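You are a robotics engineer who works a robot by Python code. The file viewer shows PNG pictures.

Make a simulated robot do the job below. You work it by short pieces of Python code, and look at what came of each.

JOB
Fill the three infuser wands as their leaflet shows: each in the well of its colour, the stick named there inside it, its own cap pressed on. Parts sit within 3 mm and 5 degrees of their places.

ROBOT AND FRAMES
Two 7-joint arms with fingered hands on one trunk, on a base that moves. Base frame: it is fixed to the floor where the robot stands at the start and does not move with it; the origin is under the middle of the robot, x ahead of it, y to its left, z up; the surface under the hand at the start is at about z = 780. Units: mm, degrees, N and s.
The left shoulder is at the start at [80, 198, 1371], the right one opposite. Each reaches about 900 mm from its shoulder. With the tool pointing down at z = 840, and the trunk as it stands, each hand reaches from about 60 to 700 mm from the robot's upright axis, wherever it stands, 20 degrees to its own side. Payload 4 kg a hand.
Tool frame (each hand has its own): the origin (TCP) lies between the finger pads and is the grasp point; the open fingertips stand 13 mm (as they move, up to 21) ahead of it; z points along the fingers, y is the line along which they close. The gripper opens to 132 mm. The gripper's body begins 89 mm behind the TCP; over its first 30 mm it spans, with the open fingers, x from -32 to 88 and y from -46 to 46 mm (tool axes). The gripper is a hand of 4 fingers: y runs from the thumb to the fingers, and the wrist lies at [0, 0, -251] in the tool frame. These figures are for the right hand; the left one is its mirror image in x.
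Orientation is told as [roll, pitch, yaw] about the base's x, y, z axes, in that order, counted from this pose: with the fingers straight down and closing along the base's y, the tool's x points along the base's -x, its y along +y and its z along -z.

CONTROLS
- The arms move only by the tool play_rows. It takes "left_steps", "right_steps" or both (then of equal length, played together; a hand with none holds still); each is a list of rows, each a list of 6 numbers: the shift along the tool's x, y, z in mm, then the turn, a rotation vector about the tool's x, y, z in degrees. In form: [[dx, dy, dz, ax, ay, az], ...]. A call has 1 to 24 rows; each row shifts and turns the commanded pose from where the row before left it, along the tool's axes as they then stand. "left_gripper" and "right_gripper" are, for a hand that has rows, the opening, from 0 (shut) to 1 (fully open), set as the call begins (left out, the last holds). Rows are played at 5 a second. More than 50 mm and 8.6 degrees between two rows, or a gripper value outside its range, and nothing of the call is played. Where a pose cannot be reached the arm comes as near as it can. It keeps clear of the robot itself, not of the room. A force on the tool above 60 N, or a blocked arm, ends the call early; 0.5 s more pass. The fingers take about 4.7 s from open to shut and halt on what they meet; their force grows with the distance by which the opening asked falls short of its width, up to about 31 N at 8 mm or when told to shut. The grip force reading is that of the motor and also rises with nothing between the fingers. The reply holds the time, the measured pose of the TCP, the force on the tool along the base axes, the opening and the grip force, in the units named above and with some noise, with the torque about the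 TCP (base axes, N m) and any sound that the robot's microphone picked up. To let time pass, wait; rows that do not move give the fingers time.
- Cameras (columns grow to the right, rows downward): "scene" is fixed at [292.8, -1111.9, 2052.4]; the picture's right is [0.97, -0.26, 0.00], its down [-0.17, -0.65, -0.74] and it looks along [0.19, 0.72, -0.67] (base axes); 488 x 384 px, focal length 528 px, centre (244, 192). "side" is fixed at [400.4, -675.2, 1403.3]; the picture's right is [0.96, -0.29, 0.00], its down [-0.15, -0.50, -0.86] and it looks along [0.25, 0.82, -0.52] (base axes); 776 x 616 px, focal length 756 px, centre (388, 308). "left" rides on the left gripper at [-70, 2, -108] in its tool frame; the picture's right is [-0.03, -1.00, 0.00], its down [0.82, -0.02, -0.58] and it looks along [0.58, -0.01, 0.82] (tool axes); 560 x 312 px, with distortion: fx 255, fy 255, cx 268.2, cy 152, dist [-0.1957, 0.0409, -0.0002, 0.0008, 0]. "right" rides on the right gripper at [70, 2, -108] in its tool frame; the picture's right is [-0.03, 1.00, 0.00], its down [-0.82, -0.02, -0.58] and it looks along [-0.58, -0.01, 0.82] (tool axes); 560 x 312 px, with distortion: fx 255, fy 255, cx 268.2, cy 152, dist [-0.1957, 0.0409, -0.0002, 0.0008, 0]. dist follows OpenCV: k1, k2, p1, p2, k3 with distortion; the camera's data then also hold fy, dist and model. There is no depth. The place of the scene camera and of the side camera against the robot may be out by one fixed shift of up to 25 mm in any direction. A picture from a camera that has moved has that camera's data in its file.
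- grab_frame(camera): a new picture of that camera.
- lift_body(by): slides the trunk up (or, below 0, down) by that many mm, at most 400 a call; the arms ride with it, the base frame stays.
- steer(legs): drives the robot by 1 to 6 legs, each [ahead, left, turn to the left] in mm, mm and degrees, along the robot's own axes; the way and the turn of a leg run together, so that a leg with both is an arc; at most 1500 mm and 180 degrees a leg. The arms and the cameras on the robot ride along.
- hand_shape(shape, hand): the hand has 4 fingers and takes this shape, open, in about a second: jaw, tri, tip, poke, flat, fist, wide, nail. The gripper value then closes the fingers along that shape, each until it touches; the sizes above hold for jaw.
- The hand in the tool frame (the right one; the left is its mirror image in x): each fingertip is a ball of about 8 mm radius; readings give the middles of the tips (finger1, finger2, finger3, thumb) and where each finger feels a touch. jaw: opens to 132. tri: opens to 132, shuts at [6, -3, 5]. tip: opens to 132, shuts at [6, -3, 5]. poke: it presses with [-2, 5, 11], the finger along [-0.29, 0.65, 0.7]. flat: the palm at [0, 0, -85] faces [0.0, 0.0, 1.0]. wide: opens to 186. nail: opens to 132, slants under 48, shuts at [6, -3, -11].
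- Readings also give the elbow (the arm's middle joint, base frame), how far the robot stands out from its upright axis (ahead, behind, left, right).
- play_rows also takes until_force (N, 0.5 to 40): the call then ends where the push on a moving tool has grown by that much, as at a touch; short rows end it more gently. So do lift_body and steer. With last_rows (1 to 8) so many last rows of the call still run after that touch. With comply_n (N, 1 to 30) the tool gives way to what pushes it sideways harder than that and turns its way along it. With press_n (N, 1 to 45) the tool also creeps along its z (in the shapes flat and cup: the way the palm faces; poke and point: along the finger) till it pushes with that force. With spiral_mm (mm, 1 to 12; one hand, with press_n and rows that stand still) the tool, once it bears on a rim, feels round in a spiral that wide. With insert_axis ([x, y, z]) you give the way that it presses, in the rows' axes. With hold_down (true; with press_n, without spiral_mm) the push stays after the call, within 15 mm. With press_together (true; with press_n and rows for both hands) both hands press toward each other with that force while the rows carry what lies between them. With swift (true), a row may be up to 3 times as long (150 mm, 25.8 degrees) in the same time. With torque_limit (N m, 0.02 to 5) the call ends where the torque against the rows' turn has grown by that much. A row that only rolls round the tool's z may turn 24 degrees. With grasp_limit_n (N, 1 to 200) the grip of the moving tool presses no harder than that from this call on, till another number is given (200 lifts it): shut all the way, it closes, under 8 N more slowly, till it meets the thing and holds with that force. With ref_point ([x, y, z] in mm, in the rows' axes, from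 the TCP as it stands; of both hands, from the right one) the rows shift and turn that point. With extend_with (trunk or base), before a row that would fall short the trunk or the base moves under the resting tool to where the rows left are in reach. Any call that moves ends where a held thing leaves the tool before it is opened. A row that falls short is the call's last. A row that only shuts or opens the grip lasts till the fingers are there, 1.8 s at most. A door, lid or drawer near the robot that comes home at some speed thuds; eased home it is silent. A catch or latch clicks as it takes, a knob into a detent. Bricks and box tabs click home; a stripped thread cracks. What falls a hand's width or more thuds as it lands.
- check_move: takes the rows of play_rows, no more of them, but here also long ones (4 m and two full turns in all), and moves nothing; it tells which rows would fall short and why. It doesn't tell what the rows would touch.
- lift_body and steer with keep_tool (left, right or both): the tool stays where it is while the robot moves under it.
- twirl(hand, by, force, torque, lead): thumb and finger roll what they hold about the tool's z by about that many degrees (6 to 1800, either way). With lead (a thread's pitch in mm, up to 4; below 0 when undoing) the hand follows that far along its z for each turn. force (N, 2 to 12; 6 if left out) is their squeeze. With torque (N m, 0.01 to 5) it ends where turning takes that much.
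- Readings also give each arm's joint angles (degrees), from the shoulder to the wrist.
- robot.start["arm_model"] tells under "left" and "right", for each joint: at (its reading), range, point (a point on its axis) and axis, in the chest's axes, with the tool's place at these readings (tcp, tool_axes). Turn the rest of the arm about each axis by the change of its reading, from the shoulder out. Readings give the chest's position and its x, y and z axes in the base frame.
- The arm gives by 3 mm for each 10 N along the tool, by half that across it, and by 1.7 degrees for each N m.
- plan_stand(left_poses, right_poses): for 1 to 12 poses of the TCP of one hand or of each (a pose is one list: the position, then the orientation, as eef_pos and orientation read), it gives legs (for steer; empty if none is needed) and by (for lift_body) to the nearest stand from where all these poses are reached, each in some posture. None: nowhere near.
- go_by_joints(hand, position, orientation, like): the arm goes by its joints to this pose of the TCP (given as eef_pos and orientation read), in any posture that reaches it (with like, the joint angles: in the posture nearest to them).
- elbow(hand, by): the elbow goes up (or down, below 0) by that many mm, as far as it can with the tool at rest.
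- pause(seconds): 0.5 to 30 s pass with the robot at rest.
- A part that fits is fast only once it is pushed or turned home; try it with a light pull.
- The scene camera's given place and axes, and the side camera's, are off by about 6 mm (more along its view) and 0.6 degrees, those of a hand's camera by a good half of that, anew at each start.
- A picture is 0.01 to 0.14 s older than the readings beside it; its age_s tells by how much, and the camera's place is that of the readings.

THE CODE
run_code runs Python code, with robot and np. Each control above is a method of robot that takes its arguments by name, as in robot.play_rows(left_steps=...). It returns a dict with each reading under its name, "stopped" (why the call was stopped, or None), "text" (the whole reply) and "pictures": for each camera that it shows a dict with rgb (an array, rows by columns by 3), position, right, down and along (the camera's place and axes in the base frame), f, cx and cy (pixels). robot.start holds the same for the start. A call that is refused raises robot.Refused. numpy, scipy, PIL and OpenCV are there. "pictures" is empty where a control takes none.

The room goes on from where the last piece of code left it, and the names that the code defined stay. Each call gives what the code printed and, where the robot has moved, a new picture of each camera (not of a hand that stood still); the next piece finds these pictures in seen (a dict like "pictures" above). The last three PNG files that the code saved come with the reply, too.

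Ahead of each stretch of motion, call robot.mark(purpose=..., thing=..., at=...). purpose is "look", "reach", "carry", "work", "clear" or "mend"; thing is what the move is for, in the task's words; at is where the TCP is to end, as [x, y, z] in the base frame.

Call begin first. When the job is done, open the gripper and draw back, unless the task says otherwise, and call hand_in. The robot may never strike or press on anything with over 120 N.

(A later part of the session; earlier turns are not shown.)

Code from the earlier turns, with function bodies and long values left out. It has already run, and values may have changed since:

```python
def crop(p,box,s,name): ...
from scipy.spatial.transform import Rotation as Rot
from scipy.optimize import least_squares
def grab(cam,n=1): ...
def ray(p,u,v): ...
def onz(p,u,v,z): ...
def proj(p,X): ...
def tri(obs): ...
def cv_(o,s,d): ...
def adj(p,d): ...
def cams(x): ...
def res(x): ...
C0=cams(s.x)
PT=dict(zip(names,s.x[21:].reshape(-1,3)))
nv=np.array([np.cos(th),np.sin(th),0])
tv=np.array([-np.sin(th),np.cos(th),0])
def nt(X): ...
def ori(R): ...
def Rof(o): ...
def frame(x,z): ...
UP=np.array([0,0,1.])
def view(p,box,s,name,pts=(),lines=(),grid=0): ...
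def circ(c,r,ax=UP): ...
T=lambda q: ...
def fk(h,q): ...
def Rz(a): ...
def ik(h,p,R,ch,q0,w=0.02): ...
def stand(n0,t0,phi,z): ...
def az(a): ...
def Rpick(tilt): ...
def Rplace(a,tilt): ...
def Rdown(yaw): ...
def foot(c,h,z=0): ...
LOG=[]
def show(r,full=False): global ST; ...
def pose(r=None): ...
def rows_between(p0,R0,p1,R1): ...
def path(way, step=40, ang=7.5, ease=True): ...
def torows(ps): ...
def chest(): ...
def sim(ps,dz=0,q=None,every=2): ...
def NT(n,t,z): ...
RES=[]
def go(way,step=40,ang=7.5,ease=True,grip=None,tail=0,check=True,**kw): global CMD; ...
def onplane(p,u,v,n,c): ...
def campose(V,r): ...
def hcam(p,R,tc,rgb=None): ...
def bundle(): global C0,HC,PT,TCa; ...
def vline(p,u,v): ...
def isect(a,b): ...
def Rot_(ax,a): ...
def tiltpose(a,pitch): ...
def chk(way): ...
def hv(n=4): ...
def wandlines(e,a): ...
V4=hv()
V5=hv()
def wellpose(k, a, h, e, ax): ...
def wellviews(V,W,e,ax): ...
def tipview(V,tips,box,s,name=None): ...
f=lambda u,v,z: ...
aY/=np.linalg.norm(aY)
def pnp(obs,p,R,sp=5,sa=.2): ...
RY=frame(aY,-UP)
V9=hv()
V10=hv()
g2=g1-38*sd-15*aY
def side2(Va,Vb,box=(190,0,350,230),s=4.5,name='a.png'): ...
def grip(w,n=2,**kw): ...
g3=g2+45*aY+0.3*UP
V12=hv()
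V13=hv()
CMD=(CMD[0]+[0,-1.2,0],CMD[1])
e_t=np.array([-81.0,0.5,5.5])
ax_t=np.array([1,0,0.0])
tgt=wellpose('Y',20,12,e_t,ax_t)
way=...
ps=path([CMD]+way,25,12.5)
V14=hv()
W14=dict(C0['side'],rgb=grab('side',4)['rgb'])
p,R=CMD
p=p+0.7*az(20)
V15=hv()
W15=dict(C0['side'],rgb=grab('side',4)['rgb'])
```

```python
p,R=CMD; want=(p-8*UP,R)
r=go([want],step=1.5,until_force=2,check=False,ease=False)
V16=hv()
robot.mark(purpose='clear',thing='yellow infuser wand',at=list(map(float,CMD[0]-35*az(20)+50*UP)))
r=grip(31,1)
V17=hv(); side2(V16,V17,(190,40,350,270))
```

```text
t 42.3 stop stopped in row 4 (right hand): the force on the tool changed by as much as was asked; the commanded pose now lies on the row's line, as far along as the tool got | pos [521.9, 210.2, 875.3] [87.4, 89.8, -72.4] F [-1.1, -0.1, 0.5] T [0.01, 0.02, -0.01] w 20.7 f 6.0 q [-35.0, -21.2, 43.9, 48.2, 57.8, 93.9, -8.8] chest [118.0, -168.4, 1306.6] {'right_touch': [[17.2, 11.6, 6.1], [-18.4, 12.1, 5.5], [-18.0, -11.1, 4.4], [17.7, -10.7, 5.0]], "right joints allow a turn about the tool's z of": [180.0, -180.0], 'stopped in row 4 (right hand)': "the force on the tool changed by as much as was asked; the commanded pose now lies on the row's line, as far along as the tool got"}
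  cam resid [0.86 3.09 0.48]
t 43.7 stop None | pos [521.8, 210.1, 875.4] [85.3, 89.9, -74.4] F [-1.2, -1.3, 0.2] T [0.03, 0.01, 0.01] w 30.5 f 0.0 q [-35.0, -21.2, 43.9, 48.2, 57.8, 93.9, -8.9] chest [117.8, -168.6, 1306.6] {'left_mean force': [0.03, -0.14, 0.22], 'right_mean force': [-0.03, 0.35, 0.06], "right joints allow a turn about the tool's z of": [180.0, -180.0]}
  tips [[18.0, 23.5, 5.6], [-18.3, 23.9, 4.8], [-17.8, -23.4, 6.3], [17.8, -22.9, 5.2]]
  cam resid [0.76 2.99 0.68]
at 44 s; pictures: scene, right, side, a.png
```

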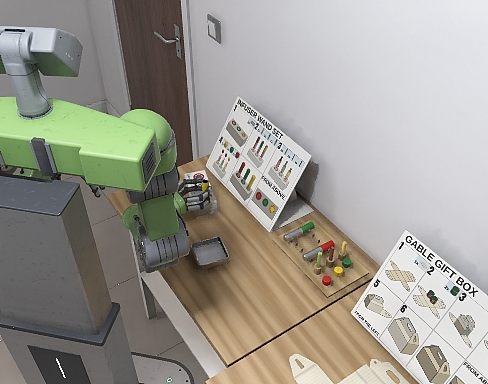

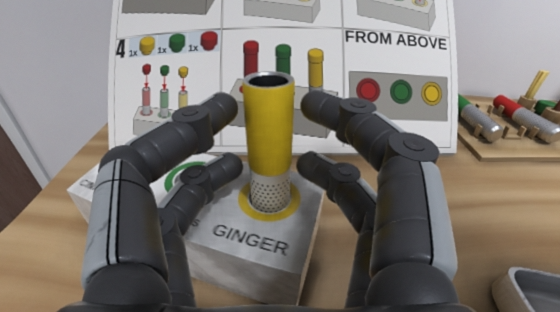

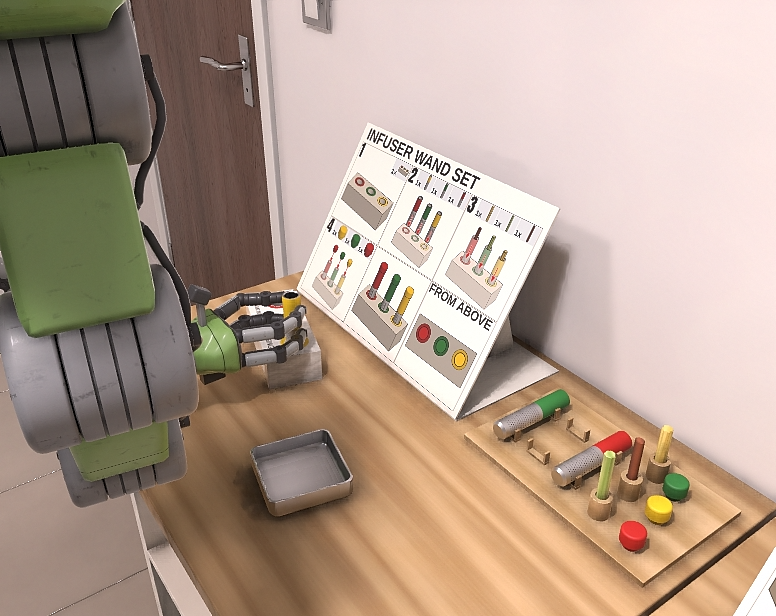

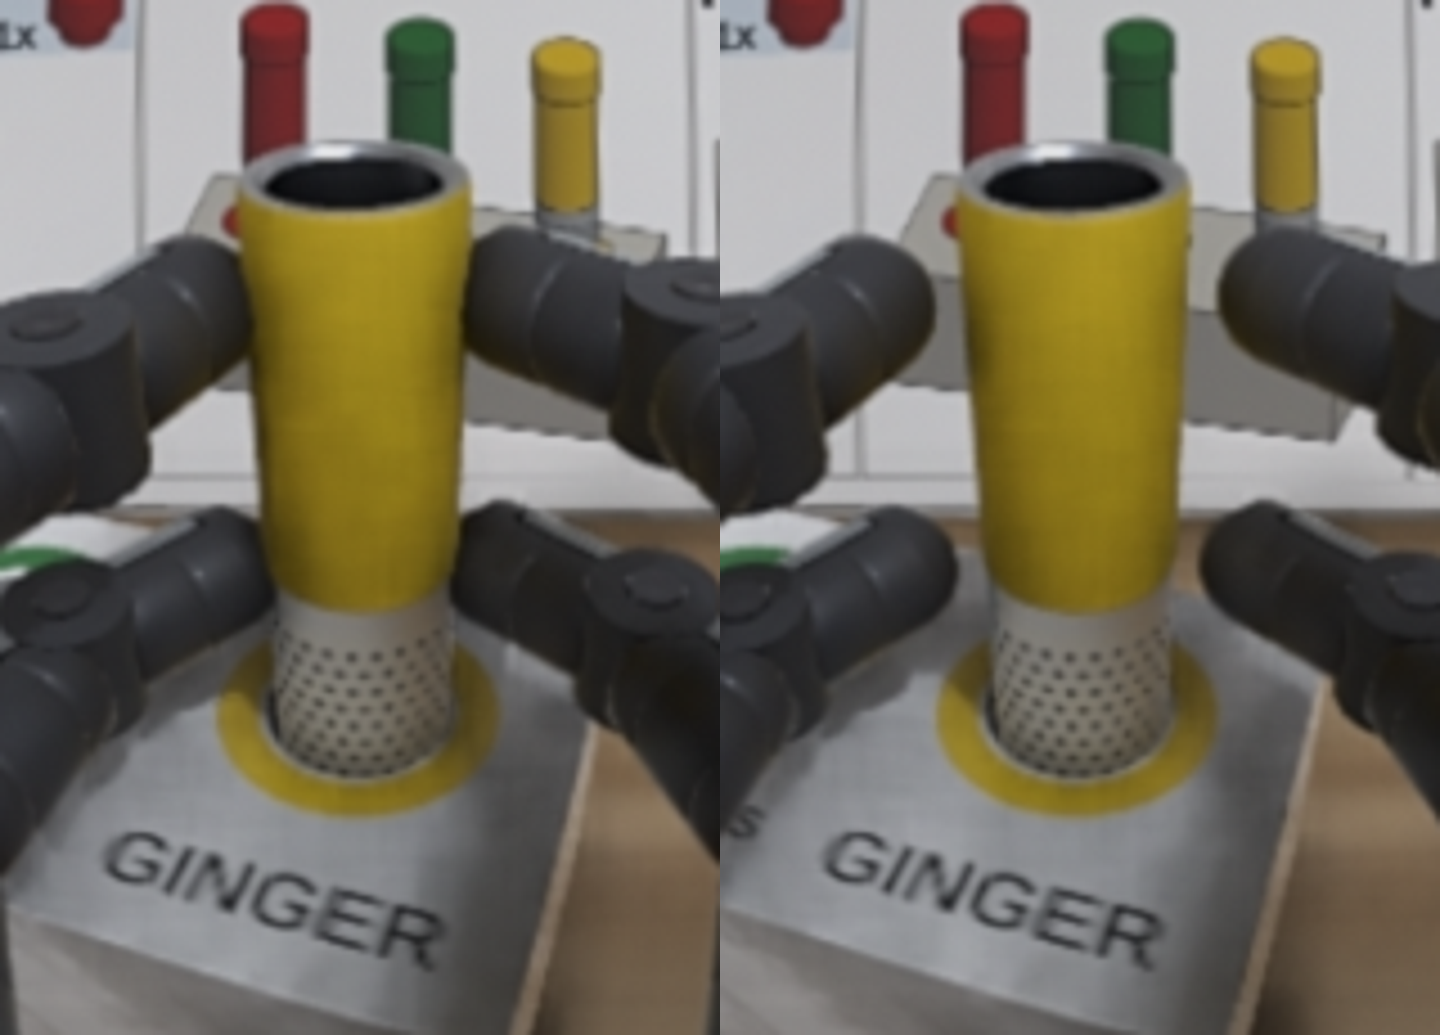

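```python
CMD=(np.r_[p[:2],875.6],R)
def go(way,step=40,ang=7.5,ease=True,grip=None,tail=0,check=True,**kw):
    global CMD
    ps=path([CMD]+list(way),step,ang,ease); rows=torows(ps)+[[0.]*6]*tail
    assert len(rows)<=24,len(rows)
    if check:
        t=robot.check_move(right_steps=rows)['text']
        if not t.startswith('every row'): print(t); raise Exception('short')
    if grip is not None: kw['right_gripper']=grip/132
    r=robot.play_rows(right_steps=rows,**kw); show(r)
    a,R=pose(r)
    if r['stopped'] and "row's line" in r['stopped']:
        D=np.vstack([np.linspace(u[0],v[0],30) for u,v in zip(ps,ps[1:])]); i=np.argmin(np.linalg.norm(D-a,axis=1)); CMD=(D[i],ps[i//30+1][1])
    elif r['stopped']: CMD=(a,R)
    else:
        CMD=ps[-1]; d=np.r_[a-CMD[0],Rot.from_matrix(R@CMD[1].T).as_rotvec(degrees=True)]; RES.append(d); print('  resid',d)
    return r
def show(r,full=False):
    global ST
    ST=r; LOG.append({k:v for k,v in r.items() if k!='pictures'})
    if full: print(r['text']); return
    known=set(robot.start)
    print('t',r['time_s'],'stop',r['stopped'],'| pos',r['right_eef_pos'],r['right_orientation'],'F',r['right_wrist_force'],'T',r['right_torque'],'w',r['right_grip_width'],'f',r['right_finger_force'],'q',r['right_joint angles'],'cz',r['chest position'][2],{k:v for k,v in r.items() if k not in known and not k.startswith(('left','stopped','right joints'))})
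RgR=Rot_(nv,-17)@Rpick(0); print(nt(RgR[:,2]))
gR=NT(780,-355,803.3)-5.7*RgR[:,2]
p,R=CMD
robot.mark(purpose='clear',thing='yellow infuser wand',at=list(map(float,p-30*az(20)+45*UP)))
r=go([(p-22*az(20)+14*UP,R),(p-30*az(20)+45*UP,R)],step=20)
V18=hv()
robot.mark(purpose='reach',thing='red infuser wand',at=list(map(float,gR)))
way=[(NT(555,-5,955),tiltpose(20,12)),(NT(640,-100,960),tiltpose(20,38)),(NT(720,-250,930),tiltpose(19,68)),(gR-75*RgR[:,2]-8*nv,RgR),(gR-32*RgR[:,2],RgR)]
r=go(way,step=38,ang=7.5,grip=30)
V19=hv()
view(V19,(130,0,430,230),4.5,'a.png',lines=wandlines(NT(692.5,-355,803.3),nv)[:3],pts=[NT(n,-354.4+s*14,805.5) for n in(777,785) for s in(-1,1)])
```

```text
[-0.   -0.29 -0.96]
t 44.9 stop None | pos [494.9, 200.6, 917.7] [70.5, 89.6, -89.2] F [0.4, 0.4, 0.7] T [0.01, -0.01, -0.01] w 31.1 f 0.1 q [-40.4, -28.4, 50.8, 55.6, 57.7, 100.2, -19.0] cz 1306.6 {}
  resid [ 0.2  -1.03 -2.9  -0.4  -0.    0.3 ]
  cam resid [ 0.53  1.03 -1.3 ]
t 49.3 stop None | pos [849.5, -74.0, 837.3] [17.1, -0.2, -161.2] F [0.6, 0.3, -0.2] T [0.02, 0.04, -0.03] w 31.2 f 0.1 q [42.8, 19.3, 42.6, 30.8, 125.3, 113.9, -127.1] cz 1306.6 {}
  resid [ 0.26  0.26 -2.05 -0.16  0.16  0.  ]
  cam resid [-0.22  1.36 -3.36]
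at 49 s; pictures: scene, right, side, a.png
```

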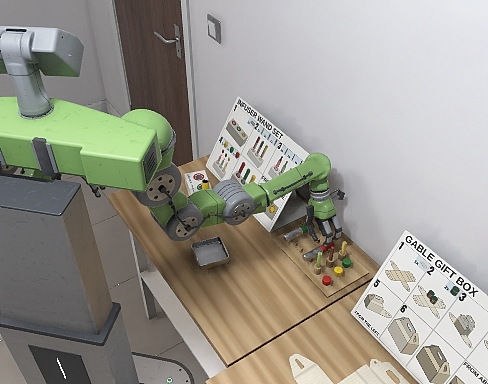

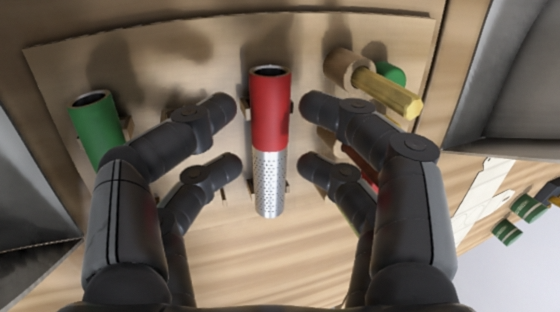

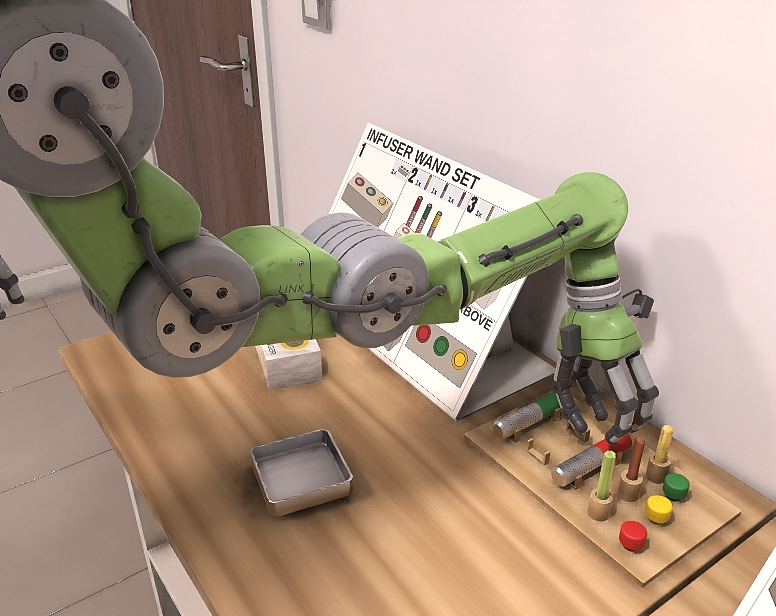

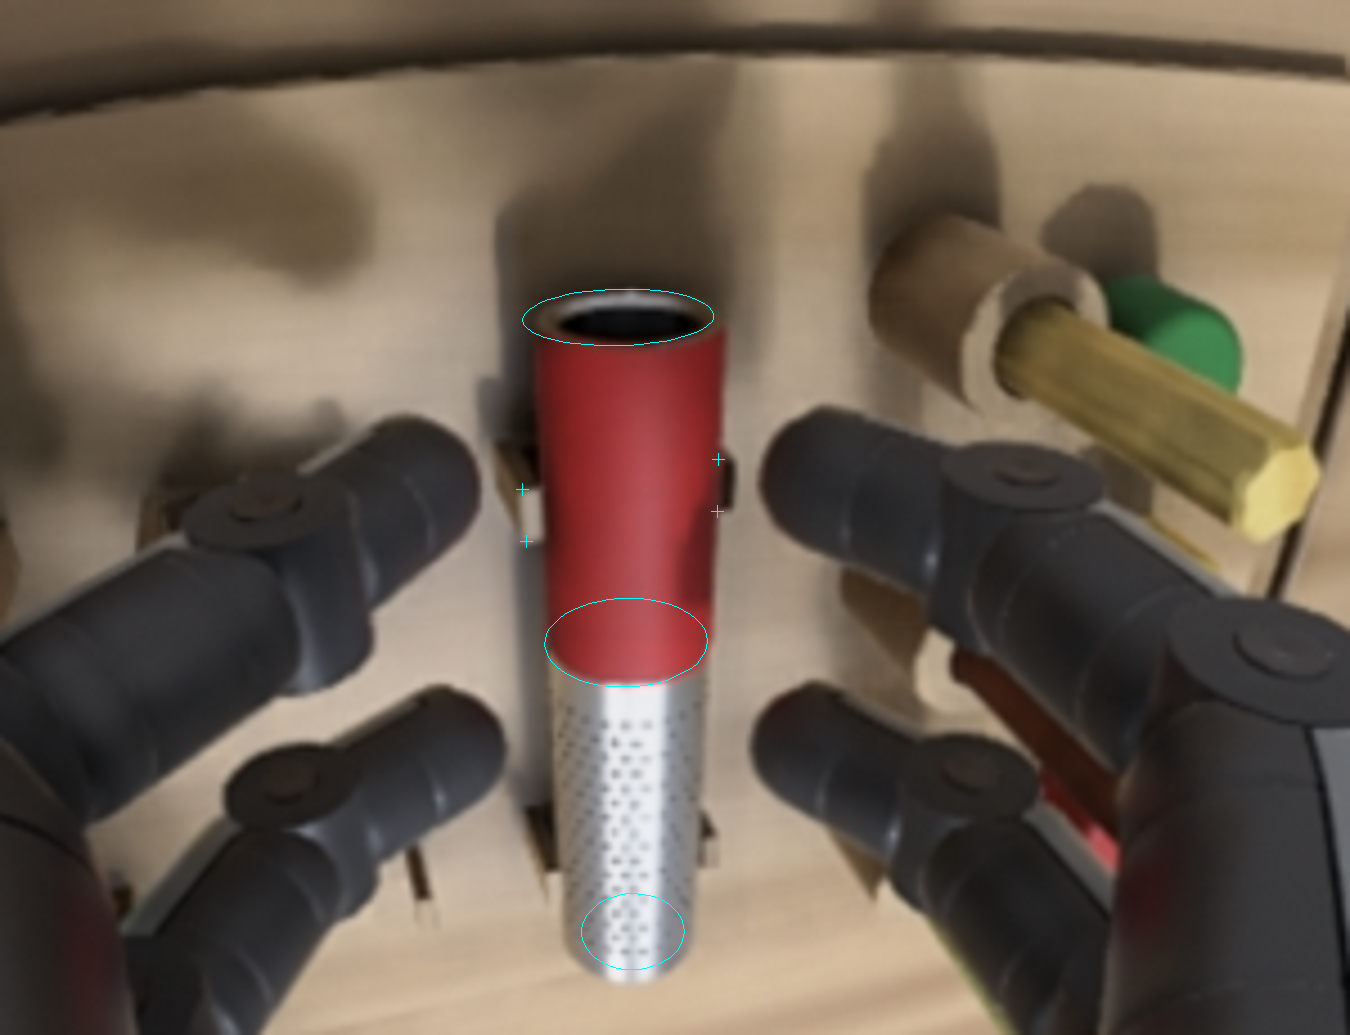

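```python
from scipy.ndimage import map_coordinates, gaussian_filter1d
def edges(img,P,N,w=3.0):
    im=img.astype(float); ts=np.arange(-w-1,w+1.01,.1); Q=P[:,None,:]+ts[None,:,None]*N[:,None,:]
    prof=np.stack([map_coordinates(im[...,c],[Q[...,1]-.5,Q[...,0]-.5],order=1,mode='nearest') for c in range(3)],-1)
    g=np.linalg.norm(gaussian_filter1d(prof,5,axis=1,order=1),axis=2); g[:,:10]=0; g[:,-10:]=0
    i=g.argmax(1); return P+ts[i][:,None]*N, g.max(1)*10
def curveN(P):
    T=np.gradient(P,axis=0); N=np.c_[-T[:,1],T[:,0]]; return N/np.linalg.norm(N,axis=1)[:,None]
def fitc(cams,model,x0,prior,ws=(4,2.5,1.5),thr=2):
    x=np.array(x0,float); x0=x.copy()
    for w in ws:
        D=[]
        for c in cams:
            Ps=[proj(c,L) for L in model(x,c)]; N=np.vstack([curveN(P) for P in Ps]); P=np.vstack(Ps)
            E,g=edges(c['rgb'],P,N,w); H,W=c['rgb'].shape[:2]
            ok=(g>thr)&(P[:,1]>3)&(P[:,1]<H-3)&(P[:,0]>3)&(P[:,0]<W-3)&(np.linalg.norm(E-P,axis=1)<w-.15); D.append((E,N,ok))
        f=lambda x:np.r_[np.concatenate([((np.vstack([proj(c,L) for L in model(x,c)])-E)*N).sum(1)[ok]/.5 for c,(E,N,ok) in zip(cams,D)]),(x-x0)/prior]
        s=least_squares(f,x,loss='soft_l1',f_scale=.7); x=s.x
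    return x,np.median(np.abs(s.fun))*.5,len(s.fun)
def arc(c,r,ax,toward,a0,a1,n=15):
    R=frame(toward,ax); a=np.radians(np.linspace(a0,a1,n)); return c+r*(np.outer(np.cos(a),R[:,0])+np.outer(np.sin(a),R[:,1]))
def sil(e,a,r,s0,s1,c,n=10):
    d=c['position']-e; d=d-a*(d@a); D=np.linalg.norm(d); d/=D; b=np.cross(a,d); k=r/D
    return [e+np.outer(np.linspace(s0,s1,n),a)+r*(k*d+sg*np.sqrt(1-k*k)*b) for sg in(-1,1)]
def wmodel(e,a,c,d):
    rs,rt,sb,L,rb=d; t=c['position']-e
    return sil(e,a,rs,sb+4,L-4,c)+sil(e,a,rt,26,sb-5,c)+[arc(e+sb*a,rs,a,t,-60,60),arc(e+L*a,rs,a,t,-70,70),arc(e+2.5*a,rt,a,t,-70,70),arc(e+(L-.5)*a,rb,a,t,90,270)]
def unit(v): v=np.array(v,float); return v/np.linalg.norm(v)
tcv=lambda V:dict(TCa,rgb=V['rgb'])
x,er,n=fitc([tcv(V12)],lambda x,c:wmodel(x[:3],unit([1,x[3],0]),c,x[4:]),[-81,2,6.2,0,12.4,12,65,113,9.3],[5,5,.01,.05,1,1,3,3,1]); print(x,er,n); DIM=x[4:]
def fitw(V,e0,free=.05):
    m=lambda x,c:wmodel(x[:3],unit([1,x[3],x[4]]),c,DIM)
    x,er,n=fitc([tcv(V)],m,[*e0,0,0] if len(e0)==3 else e0,[10,10,10,.05,free]); a=unit([1,x[3],x[4]]); e=x[:3]
    print('e',e,'ax deg',np.degrees(x[3:]),'at x=0',e-a*e[0]/a[0],round(er,2),n); return e,a
for V,e0 in[(V4,[-86,0,37,0,-.026]),(V5,[-86,0,2,0,0]),(V9,[-36,2,6]),(V10,[-36,0,5]),(V12,[-81,2,6]),(V13,[-81,0,5]),(V14,[-81,0,5]),(V17,[-81,0,5]),(V19,[-87,0,36])]: e,a=fitw(V,e0)
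view(tcv(V19),(190,40,350,240),5,'a.png',lines=wmodel(e,a,TCa,DIM))
```

```text
[-81.41   2.55   6.2   -0.01  12.26  11.74  65.55 114.26   7.01] 0.18129597992470647 105
e [-83.76  -0.66  37.09] ax deg [ 0.7  -1.29] at x=0 [ 0.    0.37 35.21] 0.2 96
e [-84.66   0.37   1.71] ax deg [ 0.13 -1.88] at x=0 [ 0.    0.56 -1.08] 0.31 93
e [-36.67   3.01   5.7 ] ax deg [-0.78 -0.55] at x=0 [0.   2.51 5.35] 0.12 71
e [-36.93   1.01   4.18] ax deg [-0.31  0.05] at x=0 [0.   0.81 4.21] 0.19 69
e [-81.68   2.56   6.23] ax deg [-0.39  0.27] at x=0 [0.   2.01 6.61] 0.2 99
e [-81.86   1.23   5.96] ax deg [-0.62  0.13] at x=0 [0.   0.34 6.15] 0.22 97
e [-82.18   1.     5.86] ax deg [-0.49  0.57] at x=0 [0.   0.3  6.67] 0.25 96
e [-82.2    0.5    5.33] ax deg [0.03 0.83] at x=0 [0.   0.55 6.53] 0.33 91
e [-87.04  -0.86  34.42] ax deg [1.21 0.64] at x=0 [ 0.    0.99 35.4 ] 0.21 103
at 49 s; pictures: a.png
```

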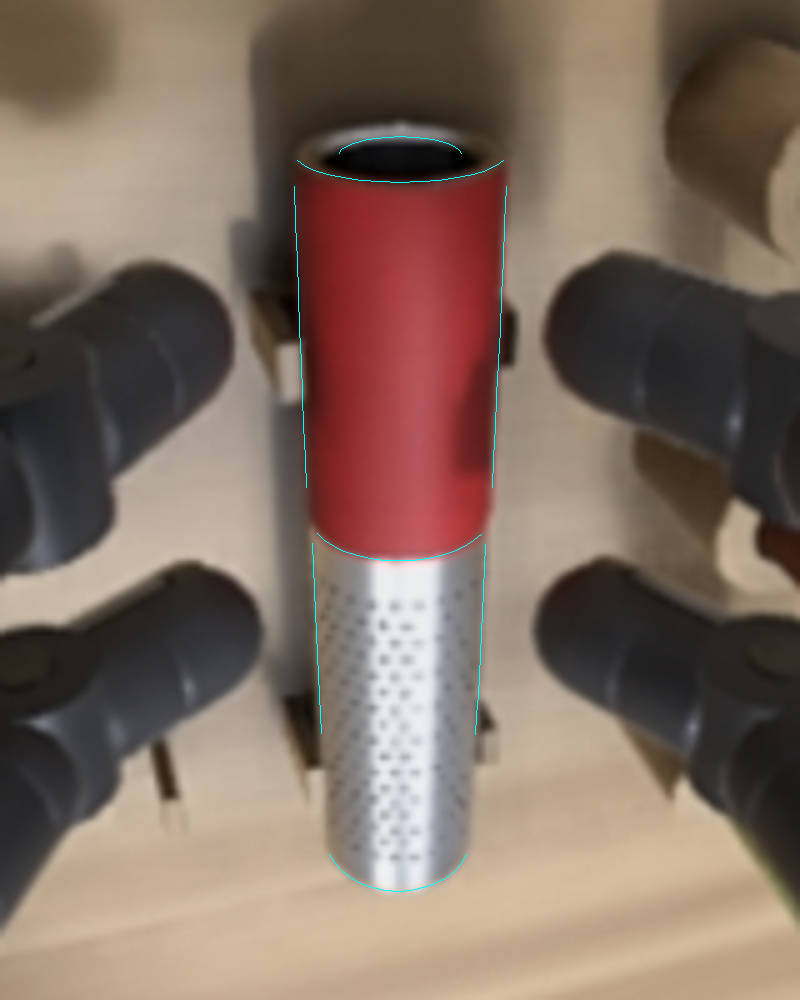

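```python
CMD=(CMD[0]-2.2*UP,CMD[1]); p,R=CMD
gR=p+R@[-1.2,0.8,29.0]
r=go([(gR,R)],step=8,until_force=5,check=False)
V20=hv(); e,a=fitw(V20,[-86,0,6])
if not r['stopped'] and abs((e-a*e[0])[2]-6.3)<1.5:
    r=grip(0,2,grasp_limit_n=6)
    V21=hv(); e_t,ax_t=fitw(V21,[-86,0,6]); side2(V20,V21,(190,40,350,270))
```

```text
t 51.7 stop None | pos [851.0, -83.6, 808.6] [17.1, -0.1, -161.2] F [-0.7, 1.0, -0.7] T [-0.05, 0.01, -0.03] w 31.2 f 0.0 q [43.8, 20.8, 37.6, 30.6, 128.1, 108.4, -124.1] cz 1306.6 {}
  resid [-0.08 -0.2  -1.05 -0.13  0.06  0.  ]
  cam resid [-0.17  2.3  -1.06]
e [-86.68  -1.27   4.75] ax deg [1.21 0.83] at x=0 [0.   0.56 6.  ] 0.3 101
t 53.1 stop None | pos [850.7, -83.8, 810.7] [17.1, -0.1, -161.2] F [0.2, 0.0, 0.7] T [-0.03, -0.04, 0.02] w 20.0 f 5.9 q [43.8, 20.7, 37.8, 30.7, 128.1, 108.5, -124.2] cz 1306.6 {'right_mean force': [0.01, 0.19, 0.14], 'right_touch': [[18.0, 11.9, 5.4], [-18.2, 12.0, 4.9], [-17.6, -12.6, 4.8], [18.4, -11.1, 5.1]]}
  tips [[17.9, 18.0, 4.9], [-17.6, 17.7, 4.8], [-18.1, -16.8, 5.3], [18.2, -16.9, 4.7]]
  cam resid [ 0.43  1.3  -0.96]
e [-86.43  -0.4    5.42] ax deg [0.44 0.78] at x=0 [0.   0.26 6.6 ] 0.27 95
at 53 s; pictures: scene, right, side, a.png
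```

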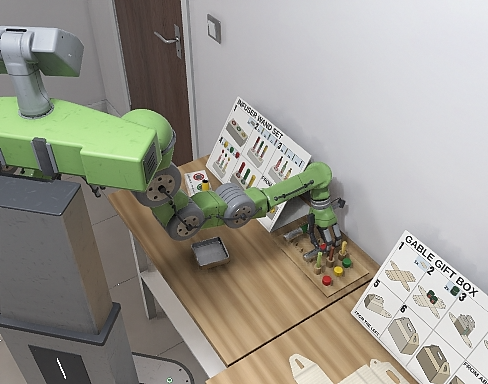

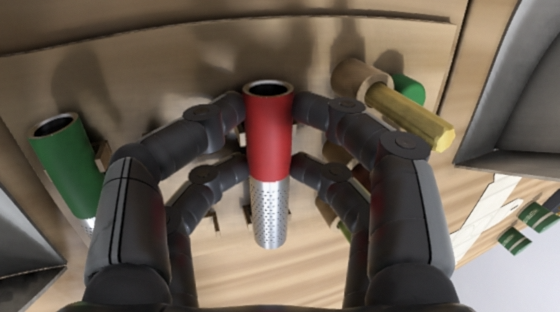

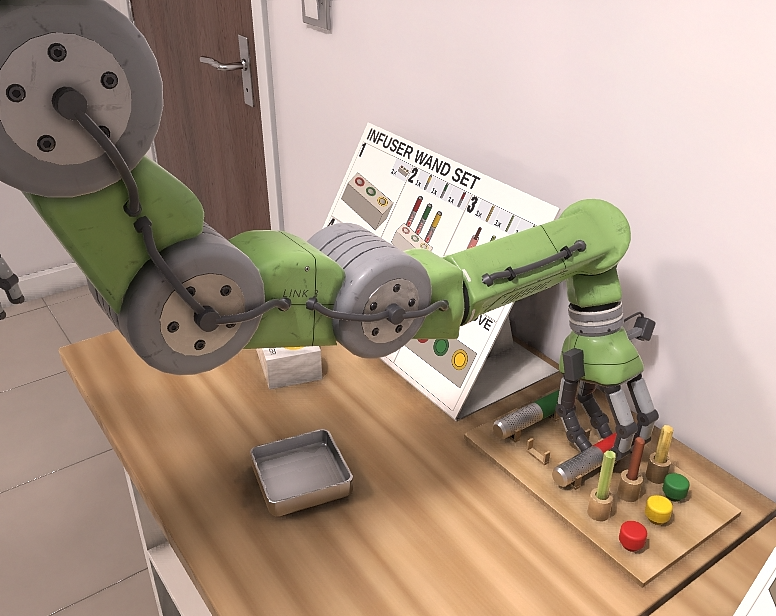

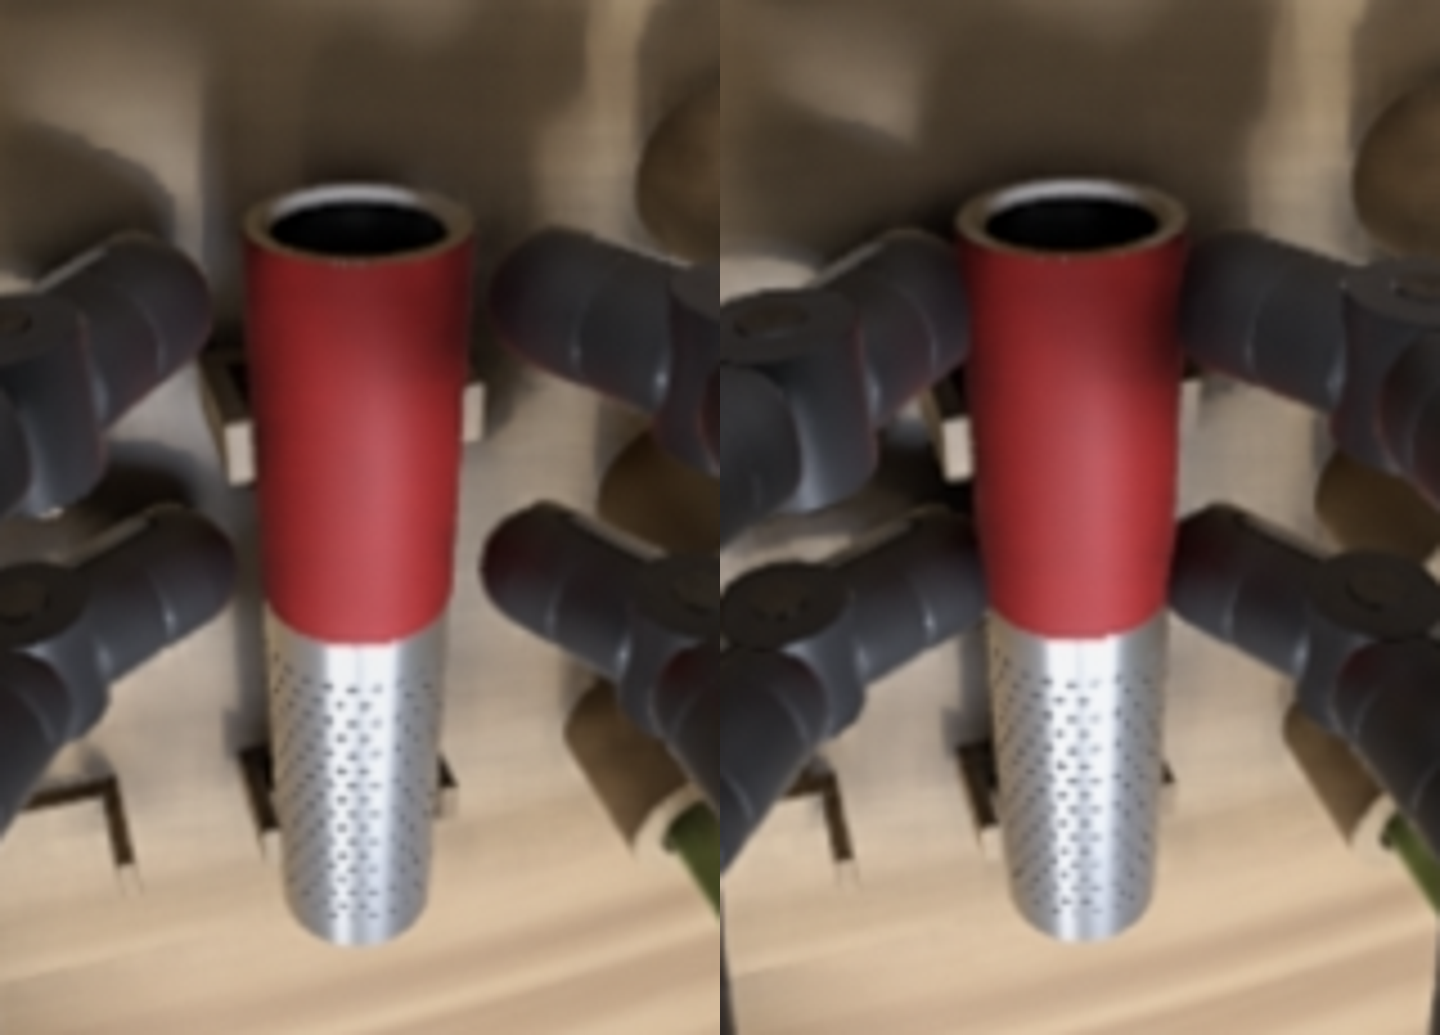

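```python
def hand_spheres(w=22,wand=None):
    S=[]; y0=w/2+8
    for x in(-18,18):
        for s in(-1,1):
            K=np.array([[x,s*y0,5],[x,s*(y0+14),-15],[x,s*(42+w/6),-46],[x,s*35,-85]])
            for a,b in zip(K,K[1:]): S+=[(*q,10) for q in np.linspace(a,b,4)]
    S+=[(0,s*14,-112,36) for s in(-1,1)]+[(0,0,-160,38),(0,0,-200,42),(0,0,-251,62),(-42,0,-105,17),(-42,0,-130,17),(77,0,-118,19)]
    if wand is not None: S+=[(*(wand[0]+s*wand[1]),12.5) for s in np.linspace(10,104,8)]
    return np.array(S)
def clear(ps,obst,**kw):
    S=hand_spheres(**kw); out={}
    ps=[q for a,b in zip(ps,ps[1:]) for q in path([a,b],8,3,False)[1:]]
    for p,R in ps:
        C=S[:,:3]@R.T+p
        for k,(c,rad,top) in obst.items():
            dh=np.maximum(np.linalg.norm(C[:,:2]-c[:2],axis=1)-rad,0); dz=np.maximum(C[:,2]-top,0)
            out[k]=min(out.get(k,999),round(float((np.hypot(dh,dz)-S[:,3]).min()),1))
        n_,t_=C@nv,C@tv; u=np.clip(((n_-680)*149+(C[:,2]-784)*260)/(149**2+260**2),0,1)
        d=np.sqrt((n_-680-149*u)**2+(C[:,2]-784-260*u)**2+np.maximum(-189-t_,0)**2)-S[:,3]
        out['leaf']=min(out.get('leaf',999),round(float(d.min()),1)); out['wall']=min(out.get('wall',999),round(float((885-n_-S[:,3]).min()),1))
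    print(out); return min(out.values())
OB={'wY':(PT['wY'],13,908),**{k:(PT[k],7,PT[k][2]) for k in('sG','sR','sY')}}
e_t=np.array([-86.2,-0.2,5.8]); ax_t=unit([1,.005,.005])
tgt=wellpose('R',32,12,e_t,ax_t); p,R=CMD
way=[(p+14*UP+1*tv,R),(p+55*UP+20*tv-5*nv,R),(NT(715,-225,935),tiltpose(20,68)),(NT(645,-65,990),tiltpose(23,34)),(NT(625,50,1005),tiltpose(28,13)),(NT(603,130,975),tiltpose(32,2)),tgt]
ps=path([CMD]+way,33,7); print(len(ps)); m=clear(ps,OB,wand=(e_t,ax_t))
assert m>3
robot.mark(purpose='carry',thing='red infuser wand',at=list(map(float,tgt[0]-48*UP)))
r=go(way,step=33,ang=7)
V22=hv(); W22=dict(C0['side'],rgb=grab('side',4)['rgb']); fitw(V22,[-86,0,6])
wellviews(V22,W22,e_t,ax_t)
```

```text
22
{'wY': 25.6, 'sG': 34.3, 'sR': 12.0, 'sY': 10.5, 'leaf': 23.9, 'wall': 10.2}
t 58.5 stop None | pos [518.4, 323.9, 926.9] [103.3, 89.6, -44.6] F [0.1, -0.1, -1.1] T [-0.02, -0.04, 0.0] w 20.2 f 6.2 q [-30.6, -3.7, 22.9, 65.3, 66.6, 72.8, -14.2] cz 1306.3 {'right_touch': [[18.6, 12.9, 4.8], [-18.2, 12.4, 3.4], [-19.0, -11.0, 5.0], [17.5, -10.5, 4.5]]}
  resid [-0.98 -1.87 -1.   -0.19  0.11  0.1 ]
  cam resid [-0.37 -0.06  0.03]
e [-86.66  -0.68   5.43] ax deg [0.96 1.04] at x=0 [0.   0.77 7.  ] 0.28 98
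at 59 s; pictures: scene, right, side, a.png, b.png
```

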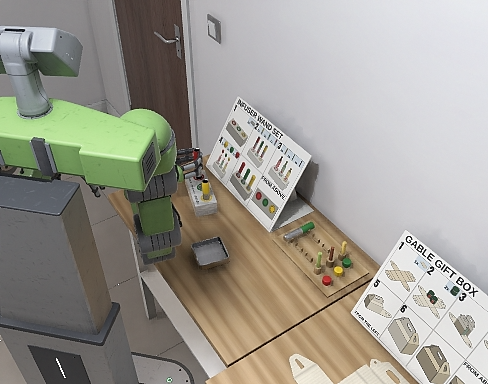

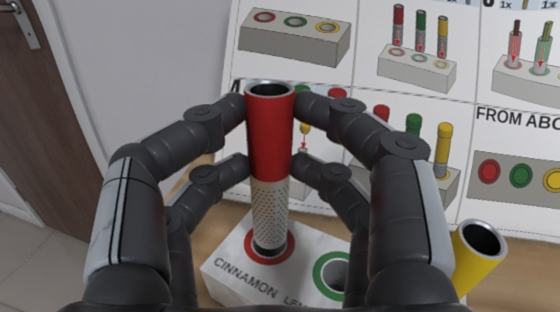

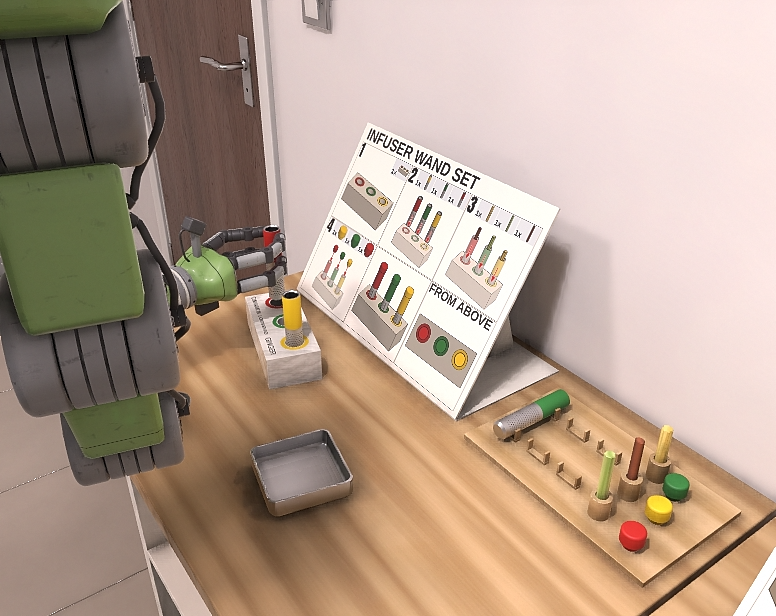

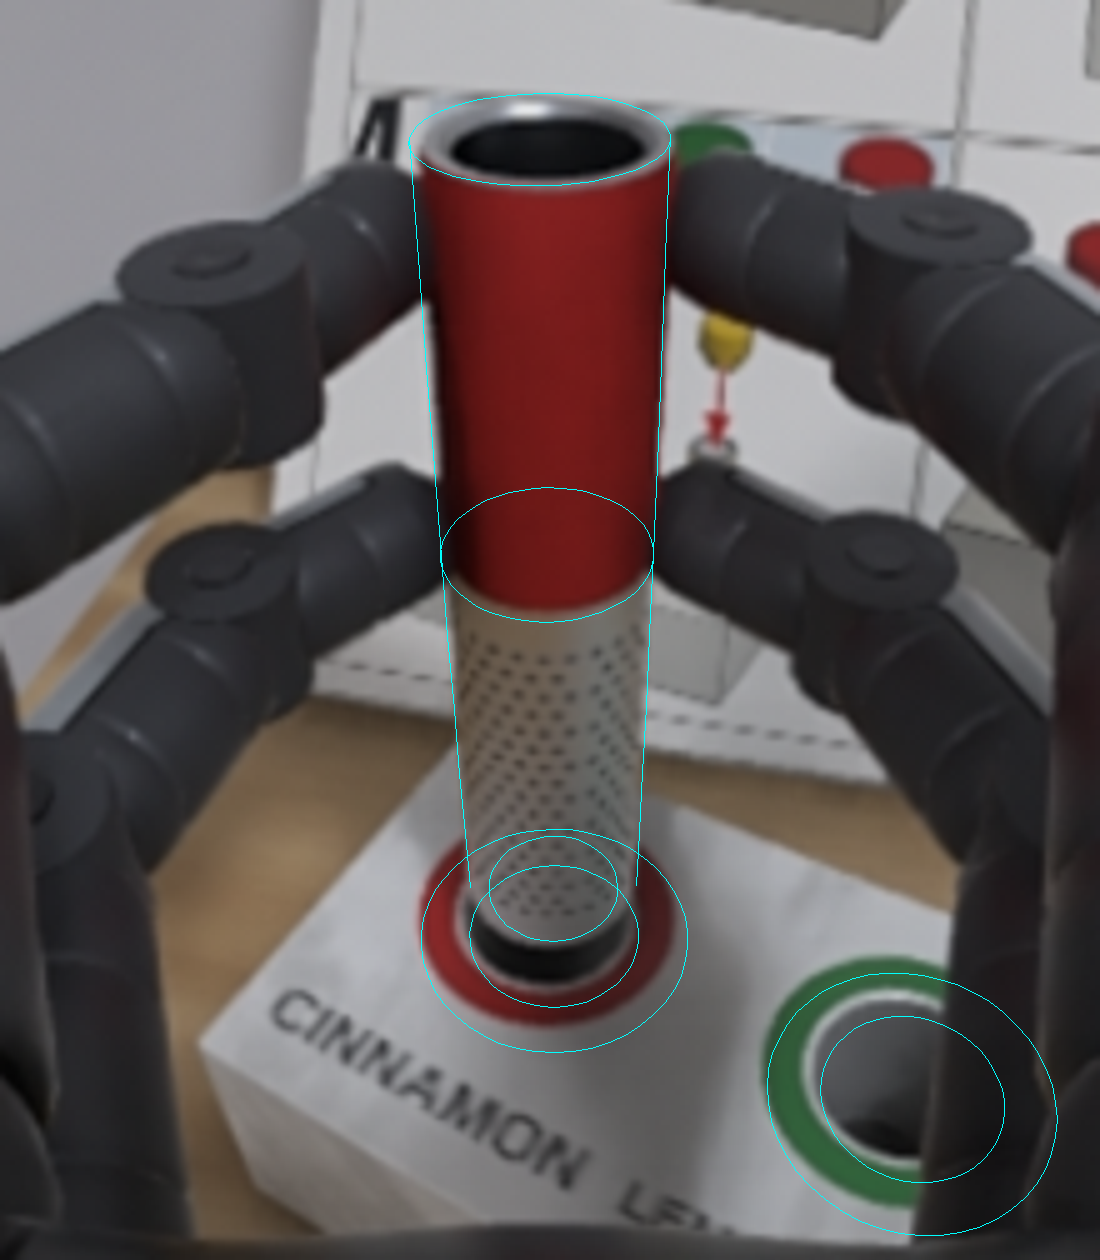

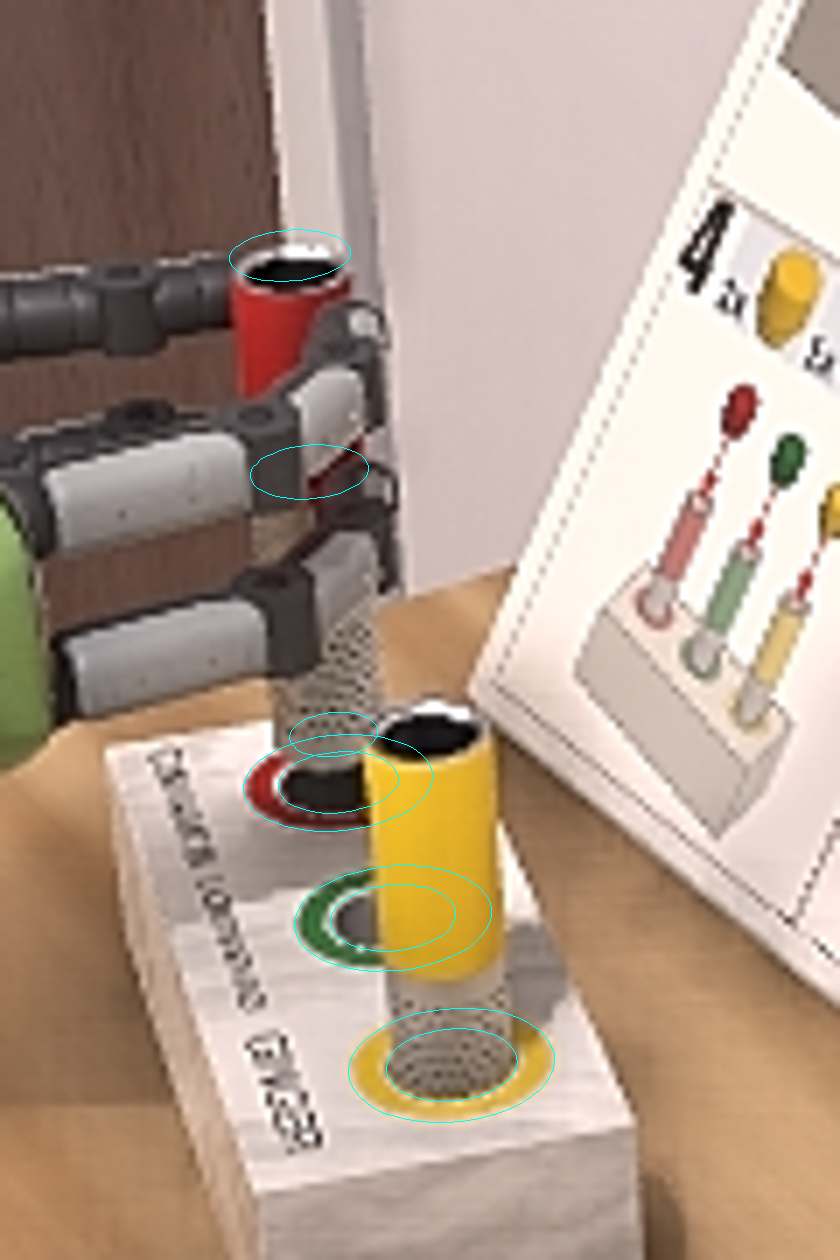

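```python
p,R=CMD; p=p+1.7*az(32)+1.4*az(122)
r=go([(p-5*UP,R),(p-46.5*UP,R)],step=3.5,until_force=3,check=False)
V23=hv(); W23=dict(C0['side'],rgb=grab('side',4)['rgb'])
wellviews(V23,W23,e_t,ax_t)
```

```text
t 61.9 stop None | pos [520.3, 326.5, 881.4] [102.8, 89.6, -45.3] F [0.0, 0.8, -0.2] T [-0.01, 0.01, 0.03] w 19.9 f 5.6 q [-30.3, 1.8, 16.9, 57.3, 61.8, 73.4, -4.8] cz 1306.3 {'right_touch': [[18.2, 12.1, 5.7], [-17.9, 11.8, 4.9], [-17.9, -10.4, 4.7], [17.4, -10.7, 4.4]]}
  resid [ 0.22 -1.36 -0.   -0.19  0.11 -0.1 ]
  cam resid [0.93 1.25 1.03]
at 62 s; pictures: scene, right, side, a.png, b.png
```

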